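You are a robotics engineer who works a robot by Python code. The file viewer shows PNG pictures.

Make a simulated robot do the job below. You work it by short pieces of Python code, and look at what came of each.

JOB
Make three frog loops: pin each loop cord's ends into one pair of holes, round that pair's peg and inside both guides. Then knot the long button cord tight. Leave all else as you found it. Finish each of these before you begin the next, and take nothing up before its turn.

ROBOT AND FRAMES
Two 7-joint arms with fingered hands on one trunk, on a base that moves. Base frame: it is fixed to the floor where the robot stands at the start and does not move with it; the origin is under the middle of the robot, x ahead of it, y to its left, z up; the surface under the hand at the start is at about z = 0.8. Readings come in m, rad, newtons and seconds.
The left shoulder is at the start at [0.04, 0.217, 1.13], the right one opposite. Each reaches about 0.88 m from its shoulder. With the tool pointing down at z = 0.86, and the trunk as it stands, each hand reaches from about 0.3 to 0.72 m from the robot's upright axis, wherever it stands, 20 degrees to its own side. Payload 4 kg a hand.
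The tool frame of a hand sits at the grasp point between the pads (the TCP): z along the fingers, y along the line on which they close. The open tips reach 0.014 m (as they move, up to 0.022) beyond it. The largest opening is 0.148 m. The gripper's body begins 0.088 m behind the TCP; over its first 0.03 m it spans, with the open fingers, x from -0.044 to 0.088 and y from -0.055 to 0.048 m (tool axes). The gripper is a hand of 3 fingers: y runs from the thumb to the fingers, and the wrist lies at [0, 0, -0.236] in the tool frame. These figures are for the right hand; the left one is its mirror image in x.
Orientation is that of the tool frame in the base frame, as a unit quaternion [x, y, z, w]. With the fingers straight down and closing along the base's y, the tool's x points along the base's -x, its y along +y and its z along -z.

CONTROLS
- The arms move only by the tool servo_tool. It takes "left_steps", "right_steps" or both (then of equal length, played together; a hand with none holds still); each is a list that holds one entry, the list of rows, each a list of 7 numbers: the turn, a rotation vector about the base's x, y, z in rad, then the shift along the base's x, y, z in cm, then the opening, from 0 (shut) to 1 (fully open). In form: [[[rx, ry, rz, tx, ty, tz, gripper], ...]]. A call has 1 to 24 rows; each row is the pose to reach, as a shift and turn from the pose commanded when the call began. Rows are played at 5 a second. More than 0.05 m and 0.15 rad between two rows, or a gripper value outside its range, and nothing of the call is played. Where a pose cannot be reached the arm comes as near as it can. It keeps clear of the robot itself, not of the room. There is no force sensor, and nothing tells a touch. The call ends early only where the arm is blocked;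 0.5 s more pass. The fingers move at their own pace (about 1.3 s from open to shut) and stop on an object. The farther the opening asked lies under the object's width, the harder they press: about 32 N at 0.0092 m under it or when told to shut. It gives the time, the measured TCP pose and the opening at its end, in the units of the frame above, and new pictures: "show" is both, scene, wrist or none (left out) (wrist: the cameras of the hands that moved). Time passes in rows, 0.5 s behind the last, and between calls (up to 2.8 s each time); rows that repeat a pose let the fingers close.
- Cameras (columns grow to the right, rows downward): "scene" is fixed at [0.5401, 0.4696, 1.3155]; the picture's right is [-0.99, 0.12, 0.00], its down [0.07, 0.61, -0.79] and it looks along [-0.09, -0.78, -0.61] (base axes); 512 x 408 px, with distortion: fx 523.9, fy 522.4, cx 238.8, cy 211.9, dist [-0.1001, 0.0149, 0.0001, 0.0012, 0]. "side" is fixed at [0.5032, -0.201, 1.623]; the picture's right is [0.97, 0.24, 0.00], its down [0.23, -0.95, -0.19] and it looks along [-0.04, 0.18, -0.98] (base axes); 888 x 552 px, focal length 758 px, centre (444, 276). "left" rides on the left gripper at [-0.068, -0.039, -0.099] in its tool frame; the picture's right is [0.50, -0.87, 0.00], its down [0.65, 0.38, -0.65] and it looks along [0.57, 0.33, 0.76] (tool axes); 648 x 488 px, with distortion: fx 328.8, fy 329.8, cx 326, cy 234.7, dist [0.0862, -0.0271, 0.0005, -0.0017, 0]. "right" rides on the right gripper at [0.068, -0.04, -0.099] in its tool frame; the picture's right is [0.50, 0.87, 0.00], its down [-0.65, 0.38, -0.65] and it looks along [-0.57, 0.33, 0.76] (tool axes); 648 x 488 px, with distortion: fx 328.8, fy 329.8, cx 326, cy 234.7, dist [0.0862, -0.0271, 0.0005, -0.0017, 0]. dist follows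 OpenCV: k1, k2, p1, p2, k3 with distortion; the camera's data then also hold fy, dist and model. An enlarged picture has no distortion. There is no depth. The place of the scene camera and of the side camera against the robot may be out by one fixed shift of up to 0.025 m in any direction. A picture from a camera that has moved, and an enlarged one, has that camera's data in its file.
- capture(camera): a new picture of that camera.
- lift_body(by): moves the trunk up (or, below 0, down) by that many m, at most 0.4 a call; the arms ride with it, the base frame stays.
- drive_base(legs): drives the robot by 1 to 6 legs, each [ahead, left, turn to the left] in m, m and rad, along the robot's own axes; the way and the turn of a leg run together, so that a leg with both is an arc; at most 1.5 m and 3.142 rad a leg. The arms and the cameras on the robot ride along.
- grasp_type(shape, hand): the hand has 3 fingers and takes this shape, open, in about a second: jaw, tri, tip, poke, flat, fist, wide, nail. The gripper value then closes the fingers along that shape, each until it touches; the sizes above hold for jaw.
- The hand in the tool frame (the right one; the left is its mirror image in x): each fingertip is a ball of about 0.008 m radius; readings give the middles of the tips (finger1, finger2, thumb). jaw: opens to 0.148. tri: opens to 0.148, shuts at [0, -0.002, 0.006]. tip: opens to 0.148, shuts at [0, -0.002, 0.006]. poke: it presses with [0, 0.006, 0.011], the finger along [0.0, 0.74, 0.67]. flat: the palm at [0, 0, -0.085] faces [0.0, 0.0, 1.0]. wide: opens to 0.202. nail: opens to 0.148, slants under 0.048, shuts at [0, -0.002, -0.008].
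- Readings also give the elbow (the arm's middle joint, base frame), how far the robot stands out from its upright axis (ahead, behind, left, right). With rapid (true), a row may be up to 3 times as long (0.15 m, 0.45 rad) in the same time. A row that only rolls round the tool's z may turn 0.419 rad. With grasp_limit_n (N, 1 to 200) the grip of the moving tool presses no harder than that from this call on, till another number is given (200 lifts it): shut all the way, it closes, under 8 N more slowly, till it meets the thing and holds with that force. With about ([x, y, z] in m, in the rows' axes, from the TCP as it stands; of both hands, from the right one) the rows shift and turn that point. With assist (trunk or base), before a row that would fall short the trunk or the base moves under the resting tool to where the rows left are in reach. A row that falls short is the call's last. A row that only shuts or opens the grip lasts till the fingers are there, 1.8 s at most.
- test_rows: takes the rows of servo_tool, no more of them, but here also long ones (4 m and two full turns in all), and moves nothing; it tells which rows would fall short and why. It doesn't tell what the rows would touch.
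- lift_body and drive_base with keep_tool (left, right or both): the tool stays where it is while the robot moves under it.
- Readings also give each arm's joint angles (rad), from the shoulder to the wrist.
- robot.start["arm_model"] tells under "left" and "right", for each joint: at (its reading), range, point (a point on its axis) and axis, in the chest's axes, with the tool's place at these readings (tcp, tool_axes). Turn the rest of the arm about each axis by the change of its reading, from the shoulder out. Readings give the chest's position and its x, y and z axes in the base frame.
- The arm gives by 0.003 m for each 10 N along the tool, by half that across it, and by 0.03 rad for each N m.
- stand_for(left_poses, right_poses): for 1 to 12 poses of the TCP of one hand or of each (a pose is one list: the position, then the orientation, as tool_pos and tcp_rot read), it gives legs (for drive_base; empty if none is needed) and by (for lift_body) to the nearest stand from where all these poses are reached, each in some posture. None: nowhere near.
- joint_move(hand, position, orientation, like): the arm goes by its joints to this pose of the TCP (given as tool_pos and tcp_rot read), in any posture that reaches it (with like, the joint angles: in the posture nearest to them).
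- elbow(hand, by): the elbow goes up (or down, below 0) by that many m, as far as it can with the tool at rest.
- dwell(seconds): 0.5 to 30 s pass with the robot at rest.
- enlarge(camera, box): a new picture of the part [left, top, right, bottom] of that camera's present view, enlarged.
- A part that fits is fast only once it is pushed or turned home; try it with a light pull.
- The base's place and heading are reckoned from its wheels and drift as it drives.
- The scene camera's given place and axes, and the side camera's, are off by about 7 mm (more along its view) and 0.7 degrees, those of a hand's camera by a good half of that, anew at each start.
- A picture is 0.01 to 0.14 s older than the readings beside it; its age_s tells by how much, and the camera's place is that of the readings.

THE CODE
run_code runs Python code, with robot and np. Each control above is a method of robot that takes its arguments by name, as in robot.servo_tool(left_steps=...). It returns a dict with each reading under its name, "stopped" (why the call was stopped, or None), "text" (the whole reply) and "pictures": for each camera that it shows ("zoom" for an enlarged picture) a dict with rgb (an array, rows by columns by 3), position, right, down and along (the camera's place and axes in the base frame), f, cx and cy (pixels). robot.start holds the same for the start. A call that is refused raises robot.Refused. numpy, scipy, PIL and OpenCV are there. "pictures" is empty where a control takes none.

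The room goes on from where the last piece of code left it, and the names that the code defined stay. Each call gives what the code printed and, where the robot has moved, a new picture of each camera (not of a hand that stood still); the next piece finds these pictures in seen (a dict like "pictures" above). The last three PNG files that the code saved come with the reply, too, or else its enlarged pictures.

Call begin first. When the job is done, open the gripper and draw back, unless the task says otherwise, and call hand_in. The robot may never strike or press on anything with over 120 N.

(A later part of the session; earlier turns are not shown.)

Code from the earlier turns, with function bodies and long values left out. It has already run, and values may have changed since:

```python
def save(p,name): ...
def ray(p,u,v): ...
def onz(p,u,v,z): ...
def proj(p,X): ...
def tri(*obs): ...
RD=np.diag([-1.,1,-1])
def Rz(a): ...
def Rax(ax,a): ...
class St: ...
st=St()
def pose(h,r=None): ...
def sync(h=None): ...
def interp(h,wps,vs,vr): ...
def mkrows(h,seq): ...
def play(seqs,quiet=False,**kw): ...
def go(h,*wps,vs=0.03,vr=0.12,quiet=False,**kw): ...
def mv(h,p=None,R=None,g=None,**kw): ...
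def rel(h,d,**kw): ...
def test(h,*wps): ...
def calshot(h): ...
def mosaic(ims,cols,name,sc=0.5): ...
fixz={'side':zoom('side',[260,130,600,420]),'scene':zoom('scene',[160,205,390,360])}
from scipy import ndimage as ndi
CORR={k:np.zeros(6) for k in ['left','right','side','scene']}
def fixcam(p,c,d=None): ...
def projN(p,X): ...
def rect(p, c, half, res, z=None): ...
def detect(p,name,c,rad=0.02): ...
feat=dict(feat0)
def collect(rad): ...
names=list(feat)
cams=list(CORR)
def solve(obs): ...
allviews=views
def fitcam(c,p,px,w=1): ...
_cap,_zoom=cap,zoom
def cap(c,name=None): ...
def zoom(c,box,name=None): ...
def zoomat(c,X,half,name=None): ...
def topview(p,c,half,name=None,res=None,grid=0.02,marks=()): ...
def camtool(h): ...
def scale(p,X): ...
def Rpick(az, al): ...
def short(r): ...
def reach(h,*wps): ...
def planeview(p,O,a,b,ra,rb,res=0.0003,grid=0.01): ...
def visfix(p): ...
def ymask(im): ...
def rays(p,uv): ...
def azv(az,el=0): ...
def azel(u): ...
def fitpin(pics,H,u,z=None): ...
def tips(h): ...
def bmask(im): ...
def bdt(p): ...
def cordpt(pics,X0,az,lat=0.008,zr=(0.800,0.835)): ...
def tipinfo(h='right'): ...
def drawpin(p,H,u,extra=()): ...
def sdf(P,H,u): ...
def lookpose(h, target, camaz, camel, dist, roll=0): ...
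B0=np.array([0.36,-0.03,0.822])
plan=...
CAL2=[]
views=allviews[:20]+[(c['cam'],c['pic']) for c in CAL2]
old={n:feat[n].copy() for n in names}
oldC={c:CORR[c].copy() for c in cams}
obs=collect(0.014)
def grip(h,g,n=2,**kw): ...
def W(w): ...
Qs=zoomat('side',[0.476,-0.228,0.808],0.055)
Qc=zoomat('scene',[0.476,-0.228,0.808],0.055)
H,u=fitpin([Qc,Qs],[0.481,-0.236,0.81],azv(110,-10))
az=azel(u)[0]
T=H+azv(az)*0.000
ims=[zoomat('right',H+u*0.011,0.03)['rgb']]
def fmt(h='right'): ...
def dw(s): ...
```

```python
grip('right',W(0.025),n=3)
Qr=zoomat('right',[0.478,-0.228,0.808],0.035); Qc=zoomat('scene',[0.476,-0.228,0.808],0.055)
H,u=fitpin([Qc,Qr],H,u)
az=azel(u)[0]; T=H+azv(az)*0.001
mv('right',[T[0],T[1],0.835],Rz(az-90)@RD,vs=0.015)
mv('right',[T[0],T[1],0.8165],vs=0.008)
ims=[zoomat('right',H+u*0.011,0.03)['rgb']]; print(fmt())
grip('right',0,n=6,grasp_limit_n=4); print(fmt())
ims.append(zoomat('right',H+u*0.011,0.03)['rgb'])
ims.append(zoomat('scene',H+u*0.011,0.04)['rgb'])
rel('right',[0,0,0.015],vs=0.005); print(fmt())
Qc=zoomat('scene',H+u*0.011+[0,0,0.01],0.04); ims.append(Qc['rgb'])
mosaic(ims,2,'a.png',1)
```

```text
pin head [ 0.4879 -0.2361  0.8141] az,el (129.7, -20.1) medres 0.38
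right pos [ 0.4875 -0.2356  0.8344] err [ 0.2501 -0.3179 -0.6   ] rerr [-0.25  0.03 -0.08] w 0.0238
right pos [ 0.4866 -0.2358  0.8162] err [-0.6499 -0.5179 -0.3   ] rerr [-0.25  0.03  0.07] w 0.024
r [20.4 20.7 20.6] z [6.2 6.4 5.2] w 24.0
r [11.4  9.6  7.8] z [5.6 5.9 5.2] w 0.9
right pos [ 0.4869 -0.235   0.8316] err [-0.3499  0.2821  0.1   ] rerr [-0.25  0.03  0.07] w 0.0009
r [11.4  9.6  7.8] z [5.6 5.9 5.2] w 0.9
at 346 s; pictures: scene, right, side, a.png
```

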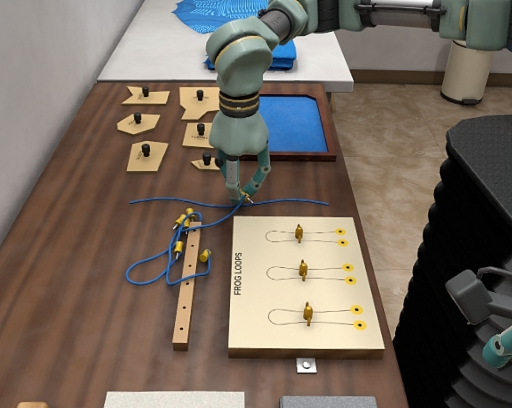

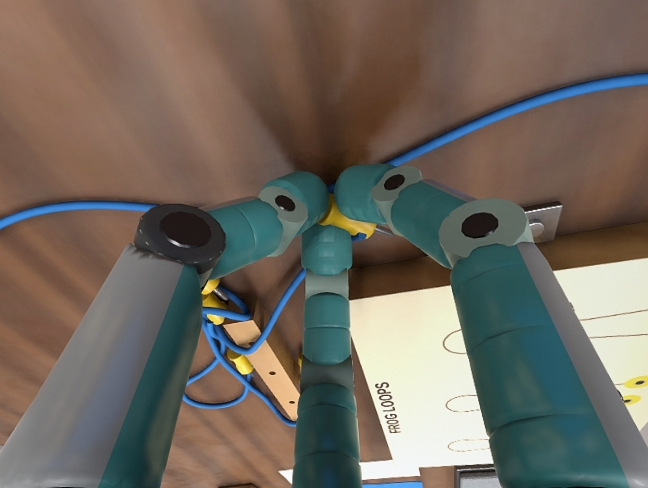

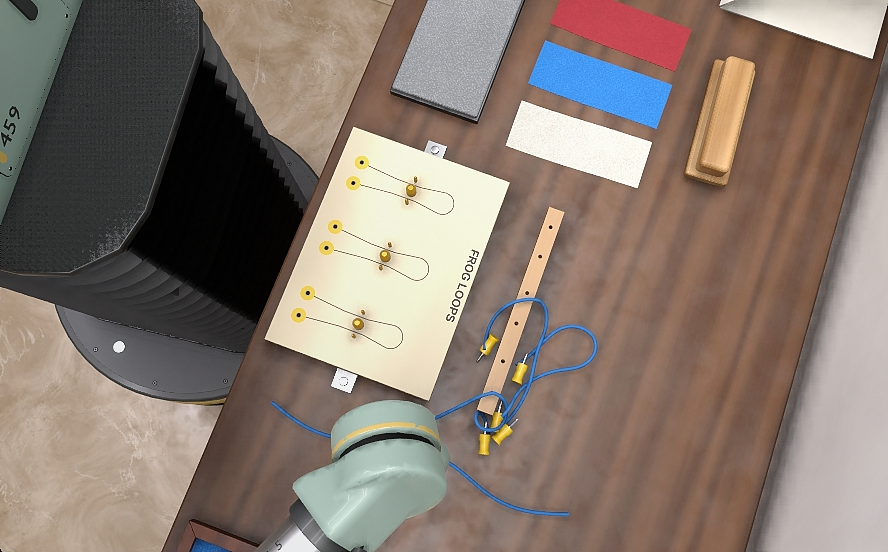

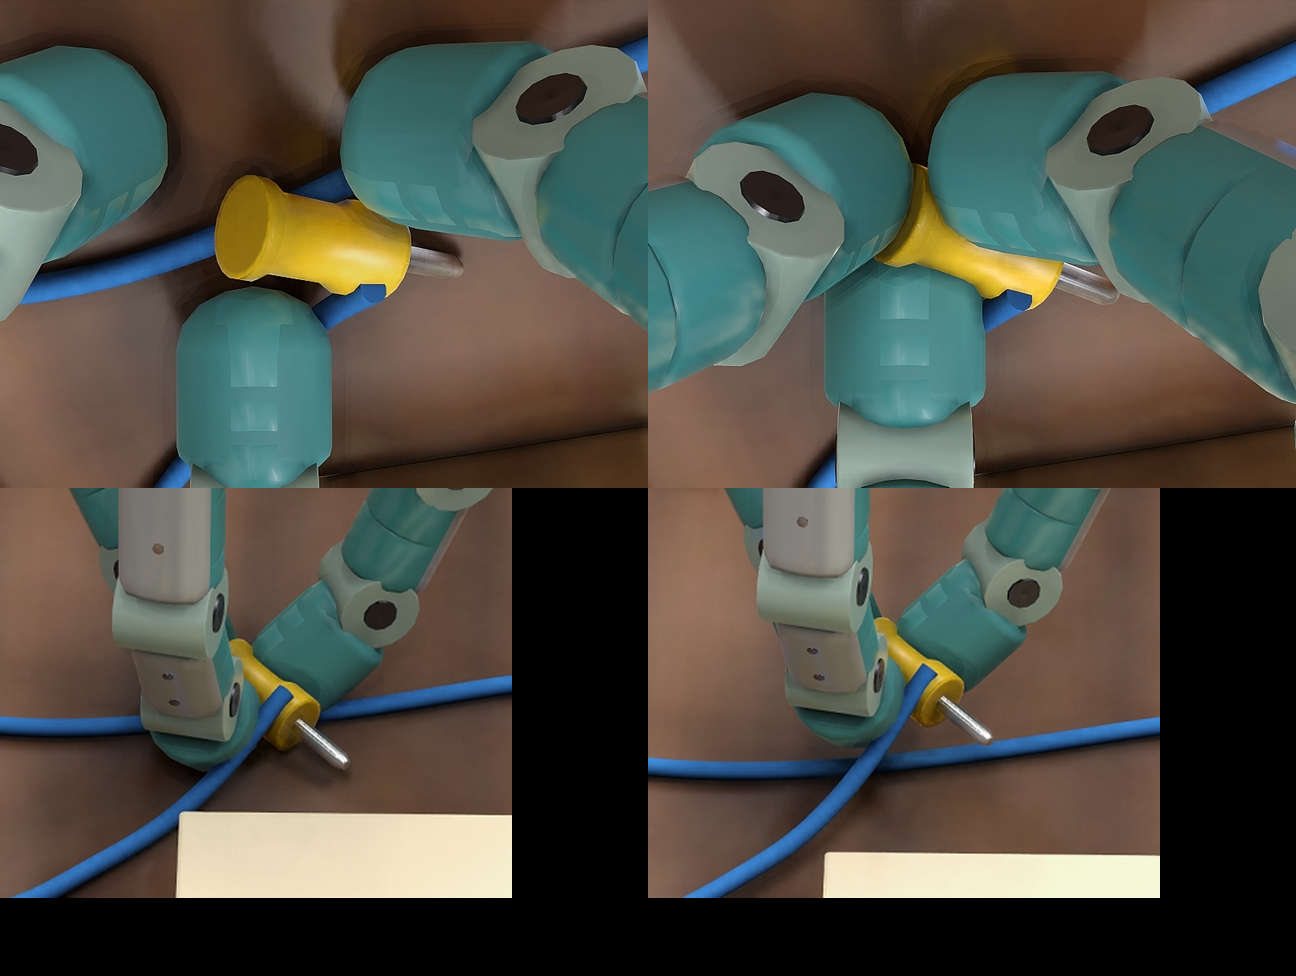

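```python
def intool(h,H,u):
    p,R=st.cmd[h]; return (R.T@(H-p)*1000).round(1),(R.T@u).round(3)
Qr=zoomat('right',H+u*0.011+[0,0,0.015],0.03)
Hh,uh=fitpin([Qc,Qr],H+[0,0,0.012],azv(az,-10)); print(intool('right',Hh,uh),st.r['right_fingertips'])
ims=[drawpin(Qc,Hh,uh),drawpin(Qr,Hh,uh)]
for p in ([0.51,-0.22,0.88],[0.53,-0.21,0.92],[0.54,-0.21,0.96]):
    mv('right',p,vs=0.012); print(fmt())
    ims.append(zoomat('scene',[0.56,-0.18,0.85],0.085)['rgb'])
mosaic(ims,3,'a.png',1)
```

```text
pin head [ 0.4868 -0.2347  0.8286] az,el (138.0, -22.4) medres 0.89
(array([-0. ,  0.7,  2.9]), array([0.134, 0.915, 0.381])) [[0.0098, 0.0058, 0.0056], [-0.0086, 0.0042, 0.0059], [-0.0004, -0.0078, 0.0052]]
right pos [ 0.5106 -0.2206  0.8783] err [ 0.6 -0.6 -1.7] rerr [-0.29  0.14  0.03] w 0.0009
r [11.4  9.6  7.8] z [5.6 5.9 5.2] w 0.9
right pos [ 0.5294 -0.2104  0.9212] err [-0.6 -0.4  1.2] rerr [-0.51  0.06  0.03] w 0.0009
r [11.4  9.6  7.8] z [5.6 5.9 5.2] w 0.9
right pos [ 0.5393 -0.2095  0.9595] err [-0.7  0.5 -0.5] rerr [-0.36 -0.01  0.03] w 0.0008
r [11.4  9.6  7.8] z [5.6 5.9 5.2] w 0.8
at 351 s; pictures: scene, right, side, a.png
```

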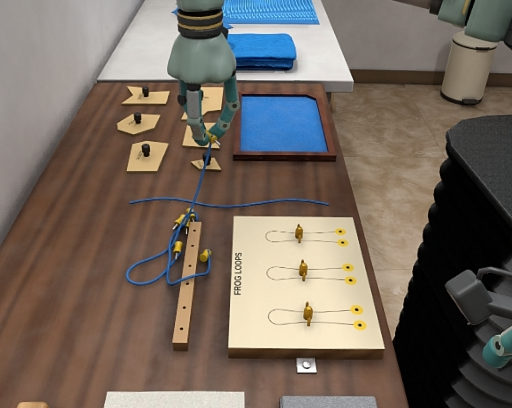

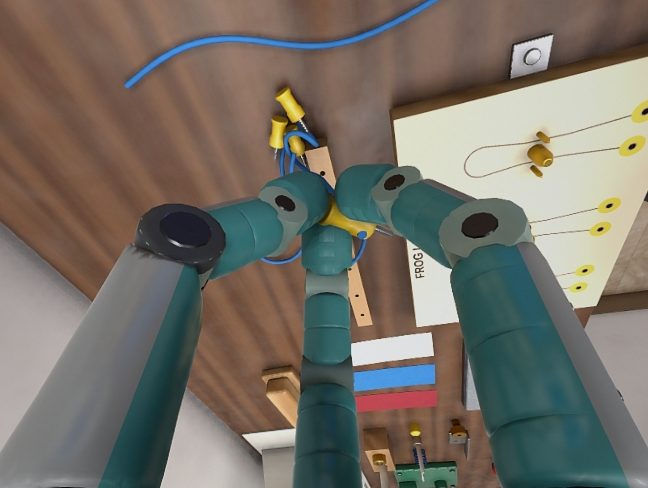

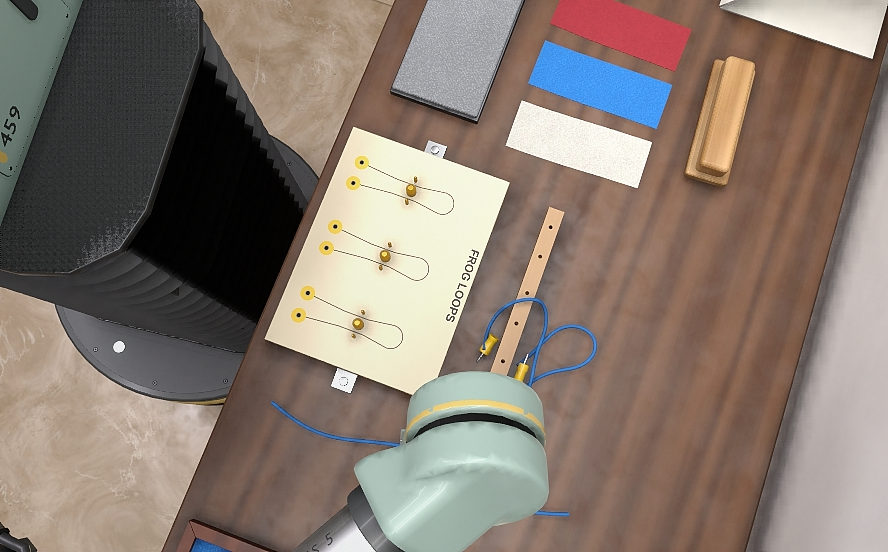

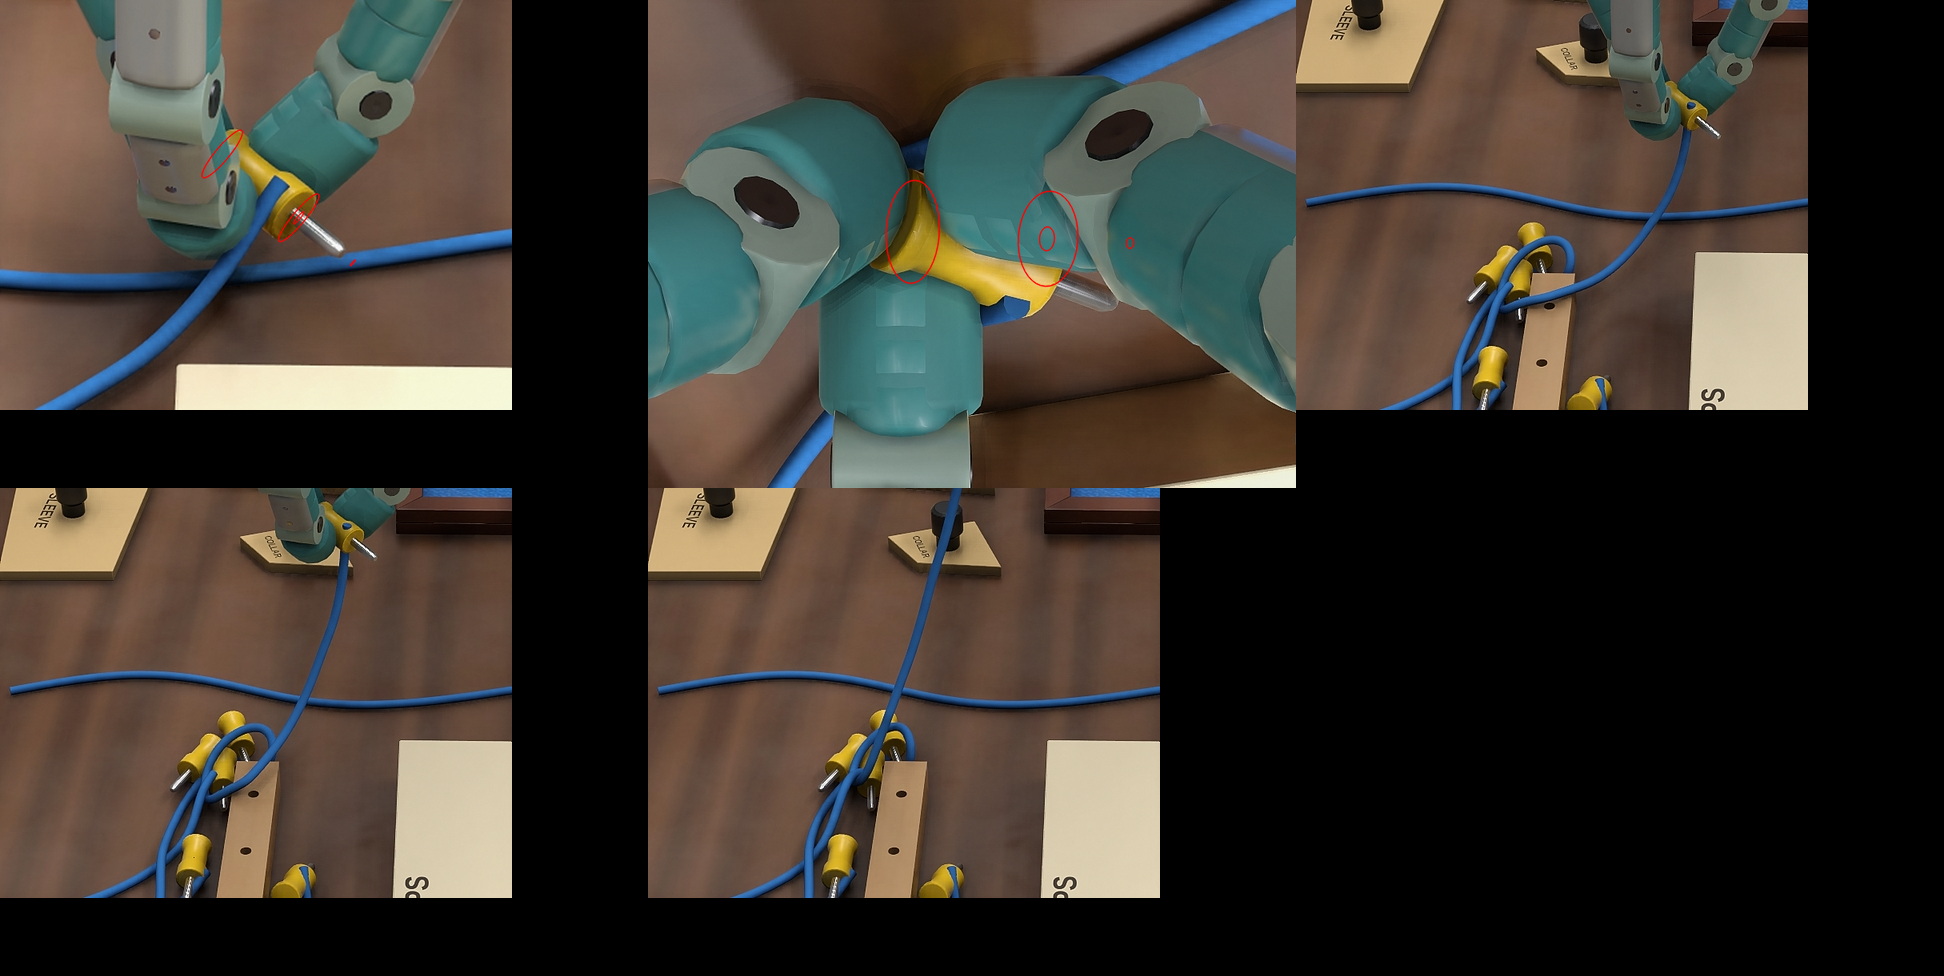

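```python
ims=[]
for p in ([0.545,-0.20,0.99],[0.55,-0.20,1.02],[0.555,-0.19,1.05],[0.56,-0.19,1.08]):
    mv('right',p,vs=0.012); print(fmt())
    ims.append(zoomat('scene',[0.57,-0.17,0.85],0.085)['rgb'])
mosaic(ims,2,'a.png',1)
```

```text
right pos [ 0.5448 -0.1993  0.9901] err [-0.2  0.7  0.1] rerr [-0.25  0.03 -0.18] w 0.0008
r [11.4  9.6  7.8] z [5.6 5.9 5.2] w 0.8
right pos [ 0.5496 -0.1985  1.0197] err [-0.4  1.5 -0.3] rerr [-0.29  0.14 -0.08] w 0.0008
r [11.4  9.6  7.8] z [5.6 5.9 5.2] w 0.8
right pos [ 0.5549 -0.1911  1.0504] err [-0.1 -1.1  0.4] rerr [-0.29  0.14 -0.08] w 0.0008
r [11.4  9.6  7.8] z [5.6 5.9 5.2] w 0.8
right pos [ 0.5608 -0.19    1.0799] err [ 0.8  0.  -0.1] rerr [-0.29  0.14 -0.08] w 0.0008
r [11.4  9.6  7.8] z [5.6 5.9 5.2] w 0.8
at 360 s; pictures: scene, right, side, a.png
```

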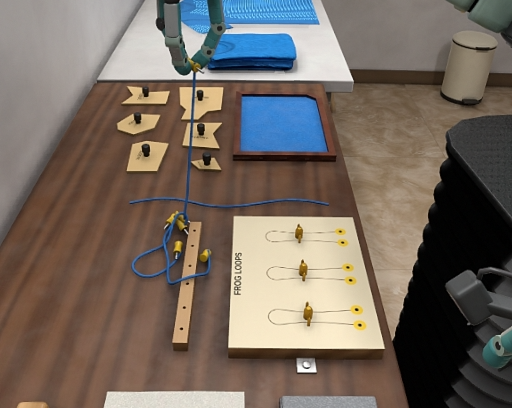

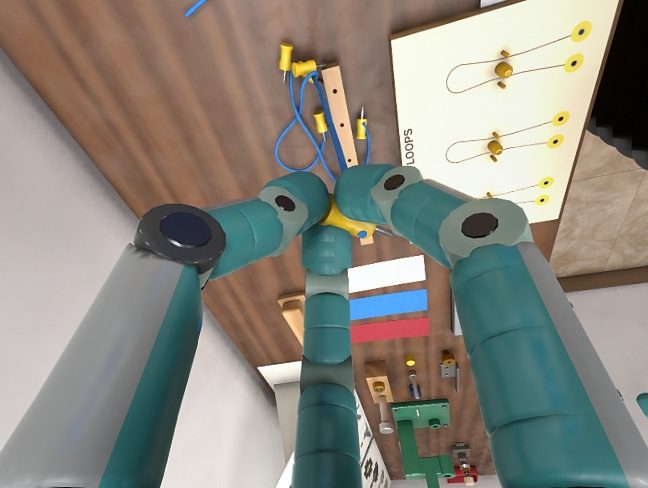

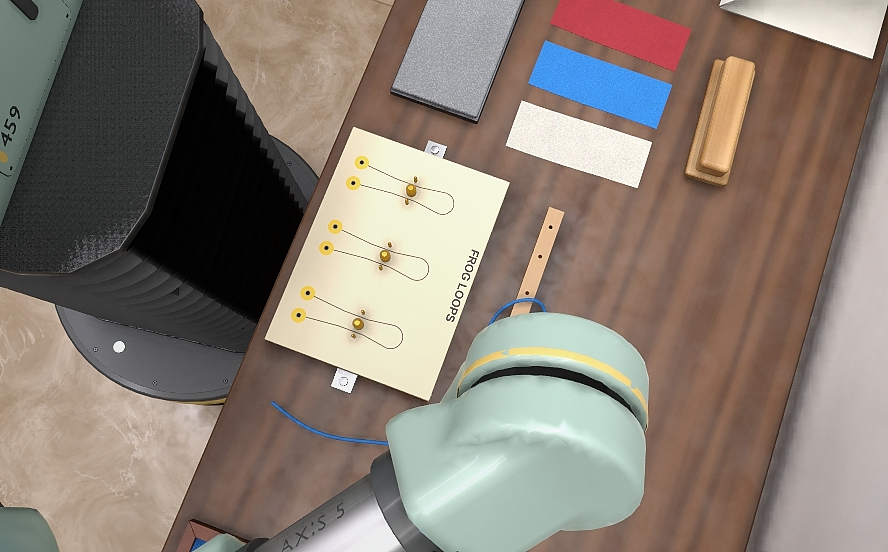

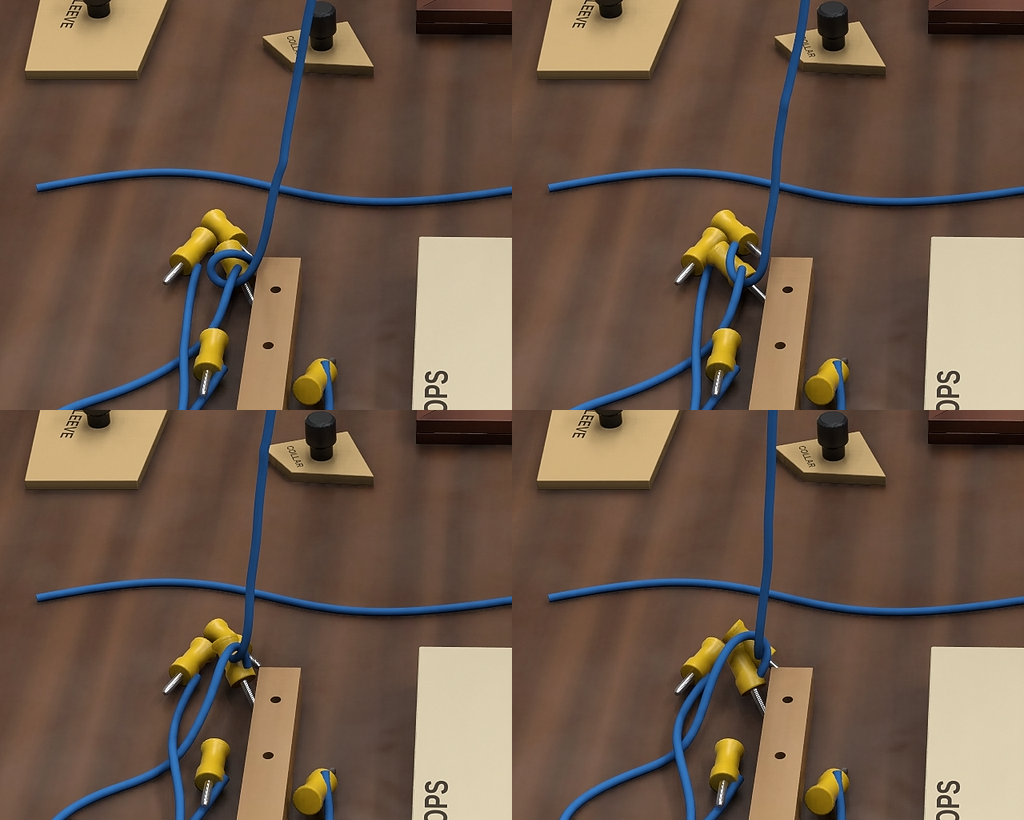

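```python
ims=[]
for p in ([0.565,-0.195,1.095],[0.565,-0.20,1.11],[0.565,-0.21,1.125],[0.565,-0.22,1.14]):
    mv('right',p,vs=0.012); print(fmt())
    ims.append(zoomat('scene',[0.57,-0.18,0.84],0.06)['rgb'])
mosaic(ims,2,'a.png',1)
```

```text
right pos [ 0.5658 -0.1954  1.0957] err [ 0.8 -0.4  0.7] rerr [-0.29  0.14 -0.08] w 0.0008
r [11.4  9.6  7.8] z [5.6 5.9 5.2] w 0.8
right pos [ 0.5658 -0.1988  1.1106] err [0.8 1.2 0.6] rerr [-0.44  0.21 -0.08] w 0.0008
r [11.4  9.6  7.8] z [5.6 5.9 5.2] w 0.8
right pos [ 0.5657 -0.2085  1.1243] err [ 0.7  1.5 -0.7] rerr [-0.25  0.03 -0.18] w 0.0008
r [11.4  9.6  7.8] z [5.6 5.9 5.2] w 0.8
right pos [ 0.5654 -0.219   1.1391] err [ 0.4  1.  -0.9] rerr [-0.25  0.03 -0.08] w 0.0008
r [11.4  9.6  7.8] z [5.6 5.9 5.2] w 0.8
at 367 s; pictures: scene, right, side, a.png
```

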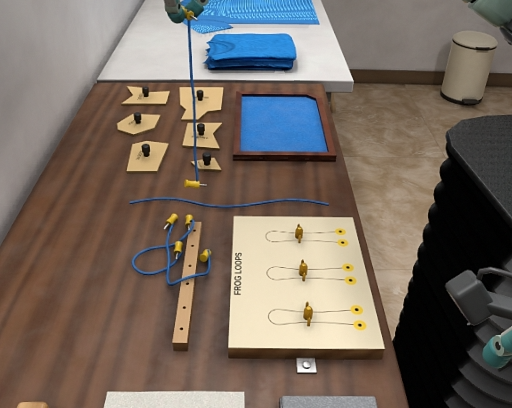

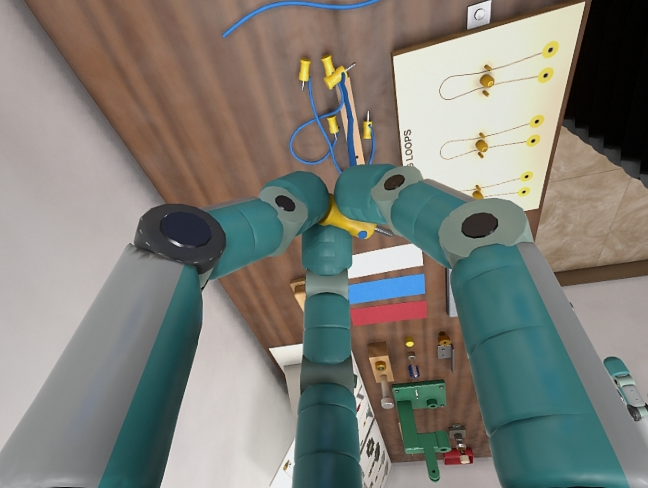

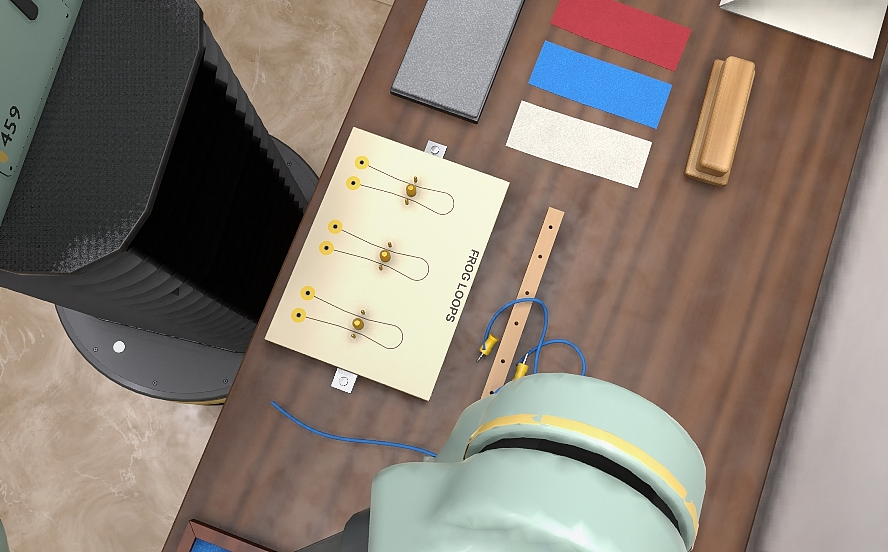

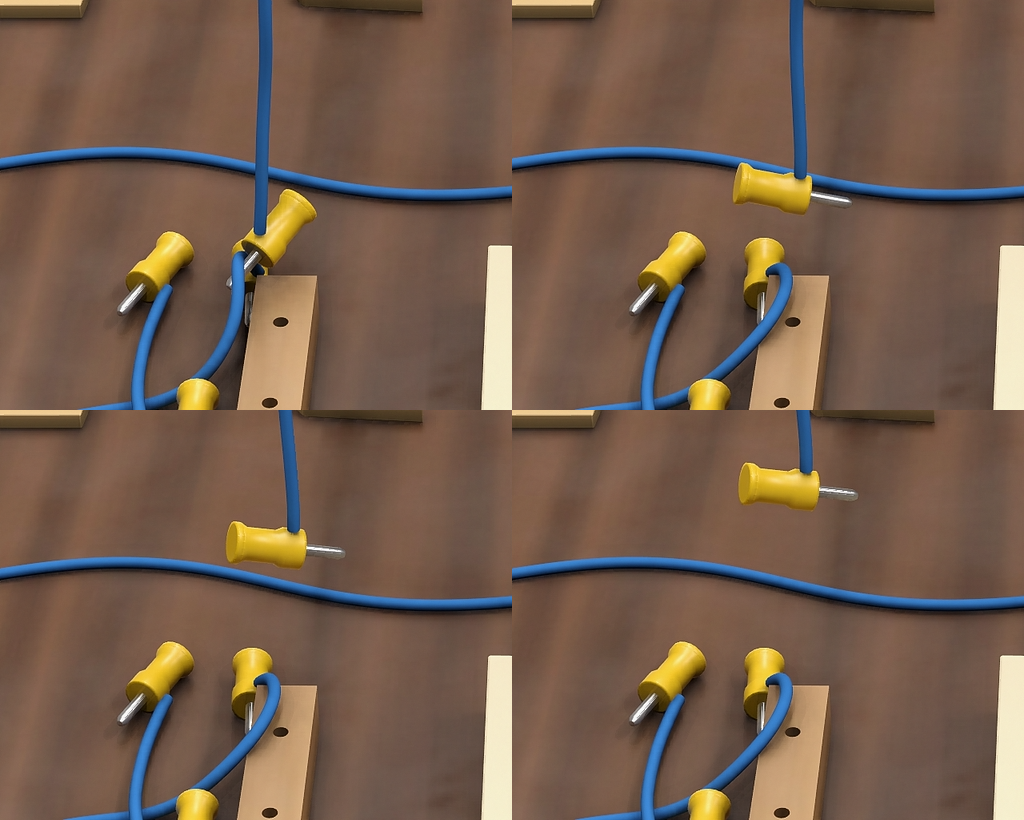

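```python
def findpin(cams,X,half=0.05):
    ps=[zoomat(c,X,half) for c in cams]; ob=[]
    for p in ps:
        y,_=ymask(p['rgb']); y=ndi.binary_opening(y,iterations=2); lab,n=ndi.label(y); c=projN(p,X)[0]
        ids=[i for i in range(1,n+1) if (lab==i).sum()>150]
        cs=np.array(ndi.center_of_mass(y,lab,ids))[:,::-1]; k=np.argmin(np.linalg.norm(cs-c,axis=1)); ob.append((p,*cs[k]))
    C,e=tri(*ob); return ps,C,e
pc=cap('scene'); pr=cap('right')
C,e=tri((pc,192,184),(pr,334,77)); print(C,e)
ps=[zoomat('scene',C,0.04),zoomat('right',C,0.035)]
H,u=fitpin(ps,C-azv(200,20)*0.01,azv(200,20))
print('cord len approx',np.linalg.norm(H+u*0.018-(st.cmd['right'][0]+st.cmd['right'][1]@np.array([0,0.018,0.002])))-0.006)
mosaic([drawpin(p,H,u) for p in ps],2,'a.png',1)
def Raxis(z,roll):
    # tool z along z; roll=0: thumb on top
    z=np.array(z,float)/np.linalg.norm(z); up=np.array([0,0,1.]); y=-(up-z*(up@z)); y/=np.linalg.norm(y)
    return np.c_[np.cross(y,z),y,z]@Rz(roll)
for az in (0,-30,-60,-90):
  for roll in (0,60,120,-60,-120):
    print(az,roll,reach('left',([0.5,0.15,1.05],Raxis(azv(az,-30),roll)),([0.55,-0.05,1.0],Raxis(azv(az,15),roll)))[:170])
```

```text
[ 0.5649 -0.1932  0.8778] [0.0007377093868012726, 0.0007377093868014599]
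pin head [ 0.5731 -0.1956  0.8804] az,el (-159.0, -22.8) medres 0.71
cord len approx 0.25863936807753846
0 0 left hand would fall short: row 1, 2 (row 1: joint 4 at its end (1 is at the shoulder); short by 0.082 m and 0.593 rad; another posture of the arm reaches the last pose; 
0 60 left hand would fall short: row 1, 2 (row 1: joint 4 at its end (1 is at the shoulder); short by 0.083 m and 0.401 rad; another posture of the arm reaches the last pose; 
0 120 left hand would fall short: row 1, 2 (row 1: joint 4 at its end (1 is at the shoulder); short by 0.072 m and 0.349 rad; another posture of the arm reaches the last pose; 
0 -60 left hand would fall short: row 1, 2 (row 1: joint 4 at its end (1 is at the shoulder); short by 0.079 m and 0.855 rad; another posture of the arm reaches the last pose; 
0 -120 left hand would fall short: row 1, 2 (row 1: joint 4 at its end (1 is at the shoulder); short by 0.054 m and 0.611 rad; another posture of the arm reaches the last pose; 
-30 0 left hand would fall short: row 2 (row 2: joint 4, 5 at its end (1 is at the shoulder); short by 0.186 m and 0.733 rad; another posture of the arm reaches the last pose; 
-30 60 left hand would fall short: row 2 (row 2: joint 4, 5 at its end (1 is at the shoulder); short by 0.186 m and 0.681 rad; another posture of the arm reaches the last pose; 
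-30 120 left hand would fall short: row 2 (row 2: joint 4, 5 at its end (1 is at the shoulder); short by 0.186 m and 0.733 rad; another posture of the arm reaches the last pose; 
-30 -60 left hand would fall short: row 2 (row 2: joint 4, 5 at its end (1 is at the shoulder); short by 0.18 m and 0.803 rad; another posture of the arm reaches the last pose; w
-30 -120 left hand would fall short: row 2 (row 2: the arm would meet the robot's body; short by 0.054 m and 1.571 rad; another posture of the arm reaches the last pose; with assi
-60 0 every row is in reach
-60 60 every row is in reach
-60 120 every row is in reach
-60 -60 every row is in reach
-60 -120 every row is in reach
-90 0 every row is in reach
-90 60 every row is in reach
-90 120 left hand would fall short: row 1, 2 (row 1: joint 7 at its end (1 is at the shoulder); short by 0.031 m and 0.279 rad; another posture of the arm reaches the last pose; 
-90 -60 every row is in reach
-90 -120 every row is in reach
at 368 s; pictures: scene, side, a.png
```

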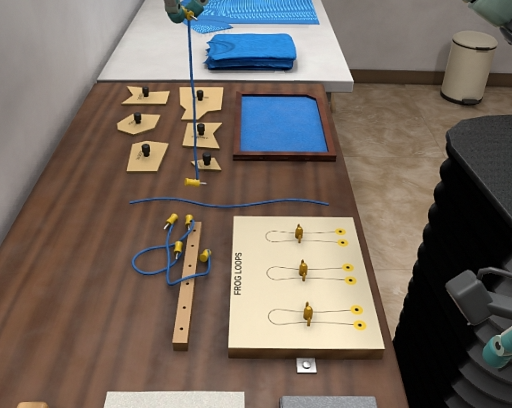

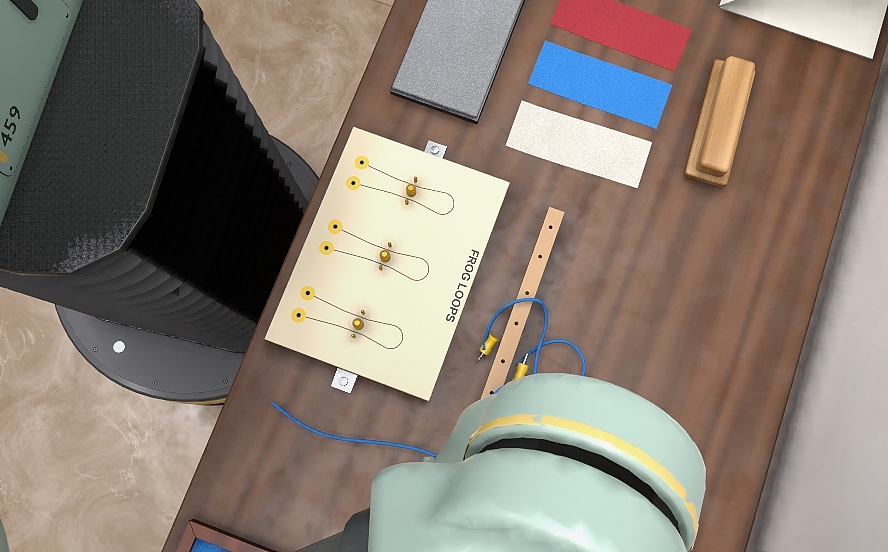

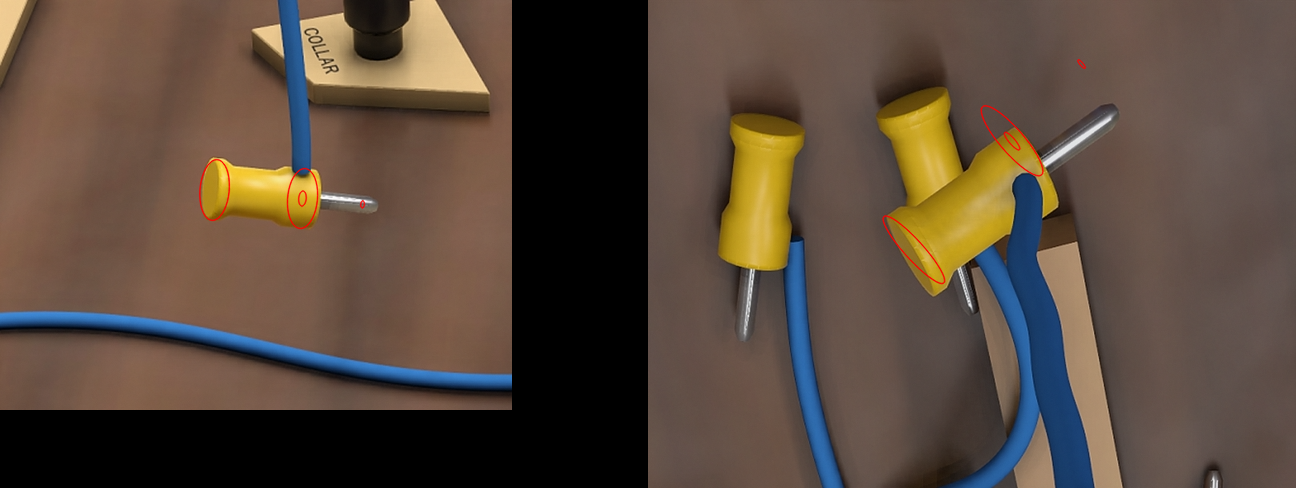

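```python
a,e1=tri((ps[0],213,191),(ps[1],264,252)); b,e2=tri((ps[0],378,206),(ps[1],469,108))
print(a,e1,b,e2,np.linalg.norm(b-a),azel(b-a))
print(st.r['text'])
```

```text
[ 0.5734 -0.1954  0.8802] [4.9621426250997685e-05, 4.962142625090025e-05] [ 0.5408 -0.2006  0.8708] [1.7201940044319435e-05, 1.720194004407265e-05] 0.03429569342157594 (-171.0, -16.0)
time: 366.7
left_tool_pos: [0.3295, 0.3323, 0.9998]
left_tcp_rot: [-0.001, 1.0, -0.002, 0.002]
left_grip_width: 0.1479
left_shape: jaw
left_fingertips: [[-0.0704, 0.0411, 0.006], [0.0711, 0.0415, 0.007], [0.0, -0.0824, 0.0055]]
left_joint angles: [2.234, 1.246, -1.887, 2.292, -1.904, 2.053, -1.23]
left_elbow: [0.16, 0.5546, 1.1975]
right_tool_pos: [0.5654, -0.219, 1.1391]
right_tcp_rot: [-0.339, 0.941, -0.002, -0.001]
right_grip_width: 0.0008
right_shape: jaw
right_fingertips: [[0.0098, 0.0058, 0.0056], [-0.0086, 0.0042, 0.0059], [-0.0004, -0.0078, 0.0052]]
right_joint angles: [2.103, 0.469, -1.717, 1.096, -2.098, 2.389, 0.623]
right_elbow: [0.3372, -0.3537, 1.2874]
right joints allow a turn about the tool's z of: [2.618, -3.665]
trunk travel left (down, up): [-0.289, 0.217]
robot x, y, heading: [0.0035, 0.0001, -0.001]
stands out: [0.616, 0.276, 0.625, 0.427]
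chest position: [0.0034, 0.0004, 1.116]
chest axes: [[1.0, 0.0, -0.0039], [0.0, 1.0, -0.0008], [0.0039, 0.0008, 1.0]]
at 368 s; pictures: none, as the robot has not moved
```

```python
print(reach('right',([0.53,-0.08,1.19],Rz(136)@RD)))
go('right',([0.565,-0.21,1.19],None),vs=0.012)
go('right',([0.53,-0.08,1.19],Rz(136)@RD),vs=0.008,vr=0.08)
ims=[]
for k in range(4):
    dw(1.5); ims.append(zoomat('scene',[0.515,-0.09,0.93],0.05)['rgb'])
print(fmt())
mosaic(ims,4,'a.png',0.8)
```

```text
every row is in reach
right pos [ 0.5649 -0.2097  1.1905] err [-0.1  0.3  0.5] rerr [-0.25  0.03 -0.08] w 0.0008
right pos [ 0.5306 -0.0792  1.1901] err [0.6 0.8 0.1] rerr [ 0.26  0.02 -0.31] w 0.0
r [12.7  9.8  8.3] z [6.9 6.6 6.3] w 0.0
at 382 s; pictures: scene, right, side, a.png
```

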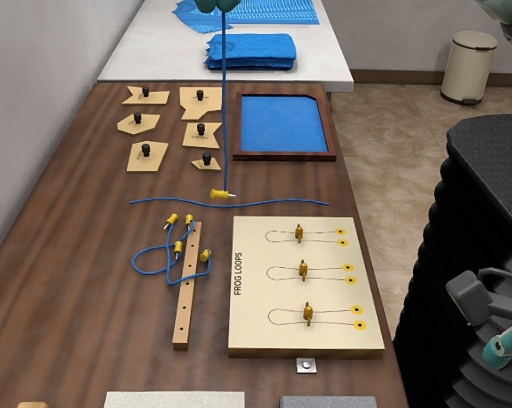

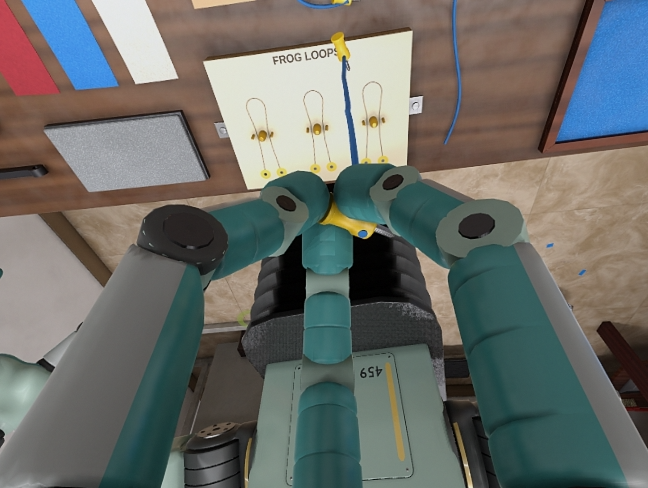

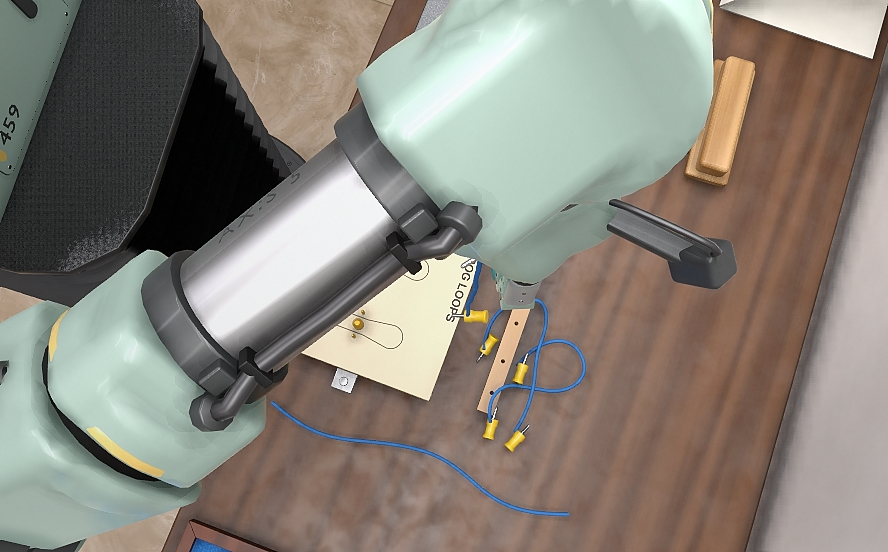

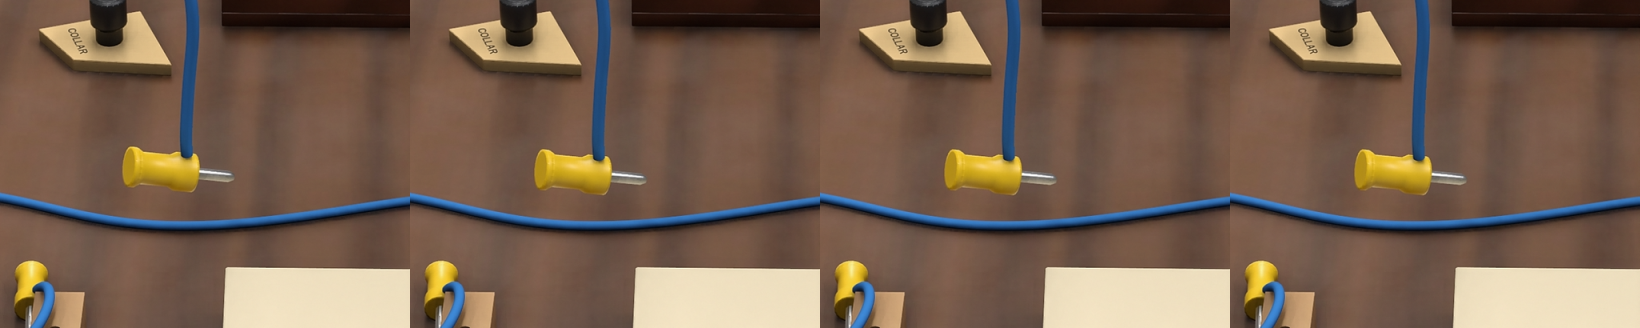

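```python
def reach(h,*wps):
    seq=[]; p,R=st.cmd[h]
    for w in wps:
        p=p if w[0] is None else np.array(w[0],float); R=R if w[1] is None else w[1]; seq.append((p,R,st.g[h]))
    try: t=robot.test_rows(**{h+'_steps':[mkrows(h,seq)]})['text'].split('\n')[0]
    except robot.Refused as e: return 'REF '+str(e)
    return 'ok' if t.startswith('every') else t.replace('hand would fall short: ','').replace(' (1 is at the shoulder)','').replace('of the arm reaches the last pose','does')[:150]
for P in ([0.42,0.05,0.95],[0.50,-0.05,0.95]):
  for az in (-45,-60,-90,-120,-140,-160,-175):
    print(P,az,reach('left',([0.42,0.2,1.02],Rz(az+210)@RD),(np.array(P)-azv(az,-16)*0.05,Raxis(azv(az,-16),60)),(P,None)))
print(Raxis(azv(-90,-89.9),60).round(2),(Rz(120)@RD).round(2))
```

```text
[0.42, 0.05, 0.95] -45 left row 2, 3 (row 2: joint 4 at its end; short by 0.073 m and 1.833 rad; the last pose is in reach with the trunk moved by 0.1 m; with assist the rob
[0.42, 0.05, 0.95] -60 left row 2, 3 (row 2: joint 4 at its end; short by 0.071 m and 1.885 rad; another posture does; with assist the robot looks for a place from which the
[0.42, 0.05, 0.95] -90 ok
[0.42, 0.05, 0.95] -120 ok
[0.42, 0.05, 0.95] -140 left row 2, 3 (row 2: joint 7 at its end; short by 0.014 m and 0.332 rad; another posture does; with assist the robot looks for a place from which the
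[0.42, 0.05, 0.95] -160 left row 2, 3 (row 2: joint 7 at its end; short by 0.034 m and 0.698 rad; another posture does; with assist the robot looks for a place from which the
[0.42, 0.05, 0.95] -175 left row 2, 3 (row 2: joint 7 at its end; short by 0.05 m and 0.977 rad; no clear posture reaches the last pose from here; it does with the base 0.1 m
[0.5, -0.05, 0.95] -45 left row 2, 3 (row 2: joint 4, 5 at its end; short by 0.073 m and 1.1 rad; another posture does; with assist the robot looks for a place from which th
[0.5, -0.05, 0.95] -60 left row 2, 3 (row 2: joint 4, 5 at its end; short by 0.072 m and 1.082 rad; another posture does; with assist the robot looks for a place from which 
[0.5, -0.05, 0.95] -90 ok
[0.5, -0.05, 0.95] -120 left row 2 (row 2: joint 7 at its end; short by 0.006 m and 0.087 rad; another posture does; with assist the robot looks for a place from which the ro
[0.5, -0.05, 0.95] -140 left row 2, 3 (row 2: joint 7 at its end; short by 0.036 m and 0.454 rad; the last pose is in reach with the trunk moved by -0.05 m; with assist the r
[0.5, -0.05, 0.95] -160 left row 2, 3 (row 2: joint 7 at its end; short by 0.07 m and 0.82 rad; no clear posture reaches the last pose from here; it does with the base 0.2 m 
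[0.5, -0.05, 0.95] -175 left row 2, 3 (row 2: joint 7 at its end; short by 0.097 m and 1.1 rad; no clear posture reaches the last pose from here; it does with the base 0.2 m 
[[-0.5   0.87  0.  ]
 [ 0.87  0.5  -0.  ]
 [-0.   -0.   -1.  ]] [[ 0.5  -0.87  0.  ]
 [-0.87 -0.5   0.  ]
 [ 0.    0.   -1.  ]]
at 382 s; pictures: scene, side
```

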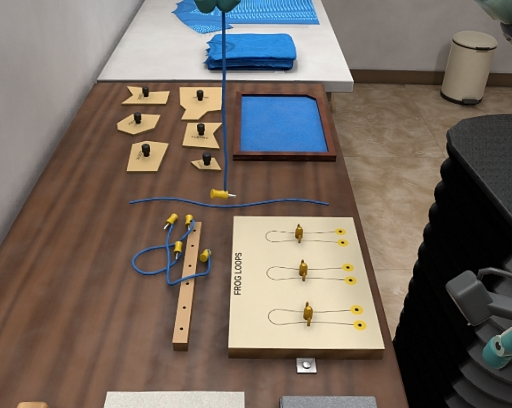

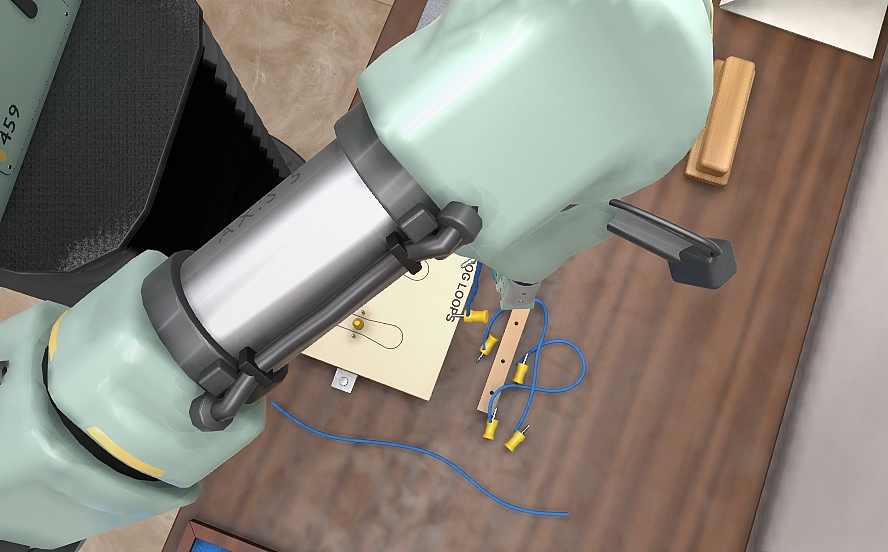

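```python
for P in ([0.42,0.05,0.95],[0.50,-0.05,0.95],[0.38,0.0,0.95]):
  for az in (-45,-60,-90,-120,-140,-160,-175):
    print(P,az,reach('left',([0.45,0.15,1.02],Rz(az+30)@RD),(np.array(P)-azv(az,-16)*0.05,Raxis(azv(az,-16),60)),(P,None)))
```

```text
[0.42, 0.05, 0.95] -45 left row 2, 3 (row 2: joint 4 at its end; short by 0.049 m and 0.576 rad; the last pose is in reach with the trunk moved by 0.1 m; with assist the rob
[0.42, 0.05, 0.95] -60 left row 2 (row 2: joint 4 at its end; short by 0.012 m and 0.14 rad; another posture does; with assist the robot looks for a place from which the row
[0.42, 0.05, 0.95] -90 ok
[0.42, 0.05, 0.95] -120 ok
[0.42, 0.05, 0.95] -140 left row 2, 3 (row 2: joint 7 at its end; short by 0.061 m and 1.03 rad; another posture does; with assist the robot looks for a place from which the 
[0.42, 0.05, 0.95] -160 left row 1, 2, 3 (row 1: joint 7 at its end; short by 0.018 m and 0.175 rad; another posture does; with assist the robot looks for a place from which 
[0.42, 0.05, 0.95] -175 left row 1, 2, 3 (row 1: joint 7 at its end; short by 0.038 m and 0.454 rad; no clear posture reaches the last pose from here; it does with the base 0
[0.5, -0.05, 0.95] -45 left row 2, 3 (row 2: joint 5 at its end; short by 0.038 m and 0.279 rad; another posture does; with assist the robot looks for a place from which the
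[0.5, -0.05, 0.95] -60 ok
[0.5, -0.05, 0.95] -90 ok
[0.5, -0.05, 0.95] -120 left row 2 (row 2: joint 7 at its end; short by 0.019 m and 0.122 rad; another posture does; with assist the robot looks for a place from which the ro
[0.5, -0.05, 0.95] -140 left row 2, 3 (row 2: joint 7 at its end; short by 0.149 m and 1.134 rad; the last pose is in reach with the trunk moved by -0.05 m; with assist the r
[0.5, -0.05, 0.95] -160 left row 1, 2, 3 (row 1: joint 7 at its end; short by 0.018 m and 0.175 rad; no clear posture reaches the last pose from here; it does with the base 0
[0.5, -0.05, 0.95] -175 left row 1, 2, 3 (row 1: joint 7 at its end; short by 0.038 m and 0.454 rad; no clear posture reaches the last pose from here; it does with the base 0
[0.38, 0.0, 0.95] -45 left row 2, 3 (row 2: joint 4 at its end; short by 0.086 m and 0.663 rad; the last pose is in reach with the trunk moved by 0.1 m; with assist the rob
[0.38, 0.0, 0.95] -60 left row 2, 3 (row 2: joint 4 at its end; short by 0.061 m and 0.506 rad; the last pose is in reach with the trunk moved by 0.05 m; with assist the ro
[0.38, 0.0, 0.95] -90 ok
[0.38, 0.0, 0.95] -120 ok
[0.38, 0.0, 0.95] -140 left row 2, 3 (row 2: joint 7 at its end; short by 0.056 m and 0.628 rad; another posture does; with assist the robot looks for a place from which the
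[0.38, 0.0, 0.95] -160 left row 1, 2, 3 (row 1: joint 7 at its end; short by 0.018 m and 0.175 rad; another posture does; with assist the robot looks for a place from which 
[0.38, 0.0, 0.95] -175 left row 1, 2, 3 (row 1: joint 7 at its end; short by 0.038 m and 0.454 rad; another posture does; with assist the robot looks for a place from which
at 382 s; pictures: scene, side
```

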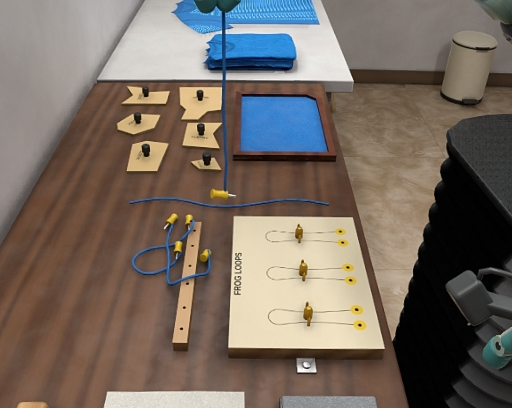

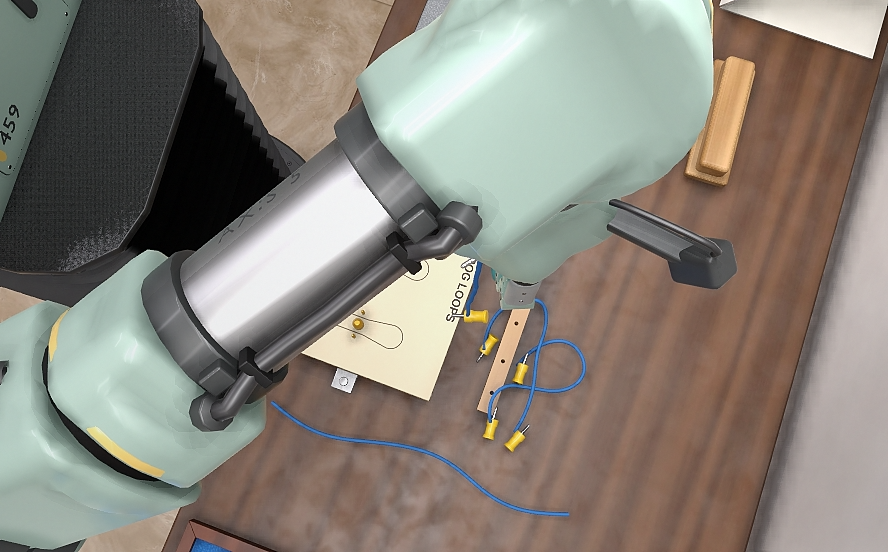

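```python
go('right',([0.50,0.02,1.15],None),vs=0.01)
dw(1.0)
go('right',([0.50,0.02,1.083],None),vs=0.008)
ims=[zoomat('scene',[0.485,-0.02,0.83],0.05)['rgb']]
go('right',([0.492,-0.09,1.083],None),vs=0.008)
ims.append(zoomat('scene',[0.485,-0.05,0.83],0.05)['rgb'])
go('right',([0.492,-0.06,1.10],None),([0.492,-0.05,1.20],None),vs=0.008)
dw(2.0); ims.append(zoomat('scene',[0.48,-0.063,0.94],0.05)['rgb'])
print(fmt())
mosaic(ims,3,'a.png',1)
```

```text
right pos [0.4999 0.0203 1.1485] err [-0.1  0.3 -1.5] rerr [ 0.36 -0.02 -0.31] w 0.0
right pos [0.4996 0.0197 1.0833] err [-0.4 -0.3  0.3] rerr [ 0.36 -0.02 -0.31] w 0.0
right pos [ 0.492  -0.0897  1.0815] err [ 0.   0.3 -1.5] rerr [ 0.4   0.08 -0.31] w 0.0
right pos [ 0.4916 -0.0504  1.2002] err [-0.4 -0.4  0.2] rerr [ 0.3   0.13 -0.31] w 0.0
r [11.9 10.4  8.3] z [6.5 7.2 6.3] w 0.0
at 399 s; pictures: scene, right, side, a.png
```

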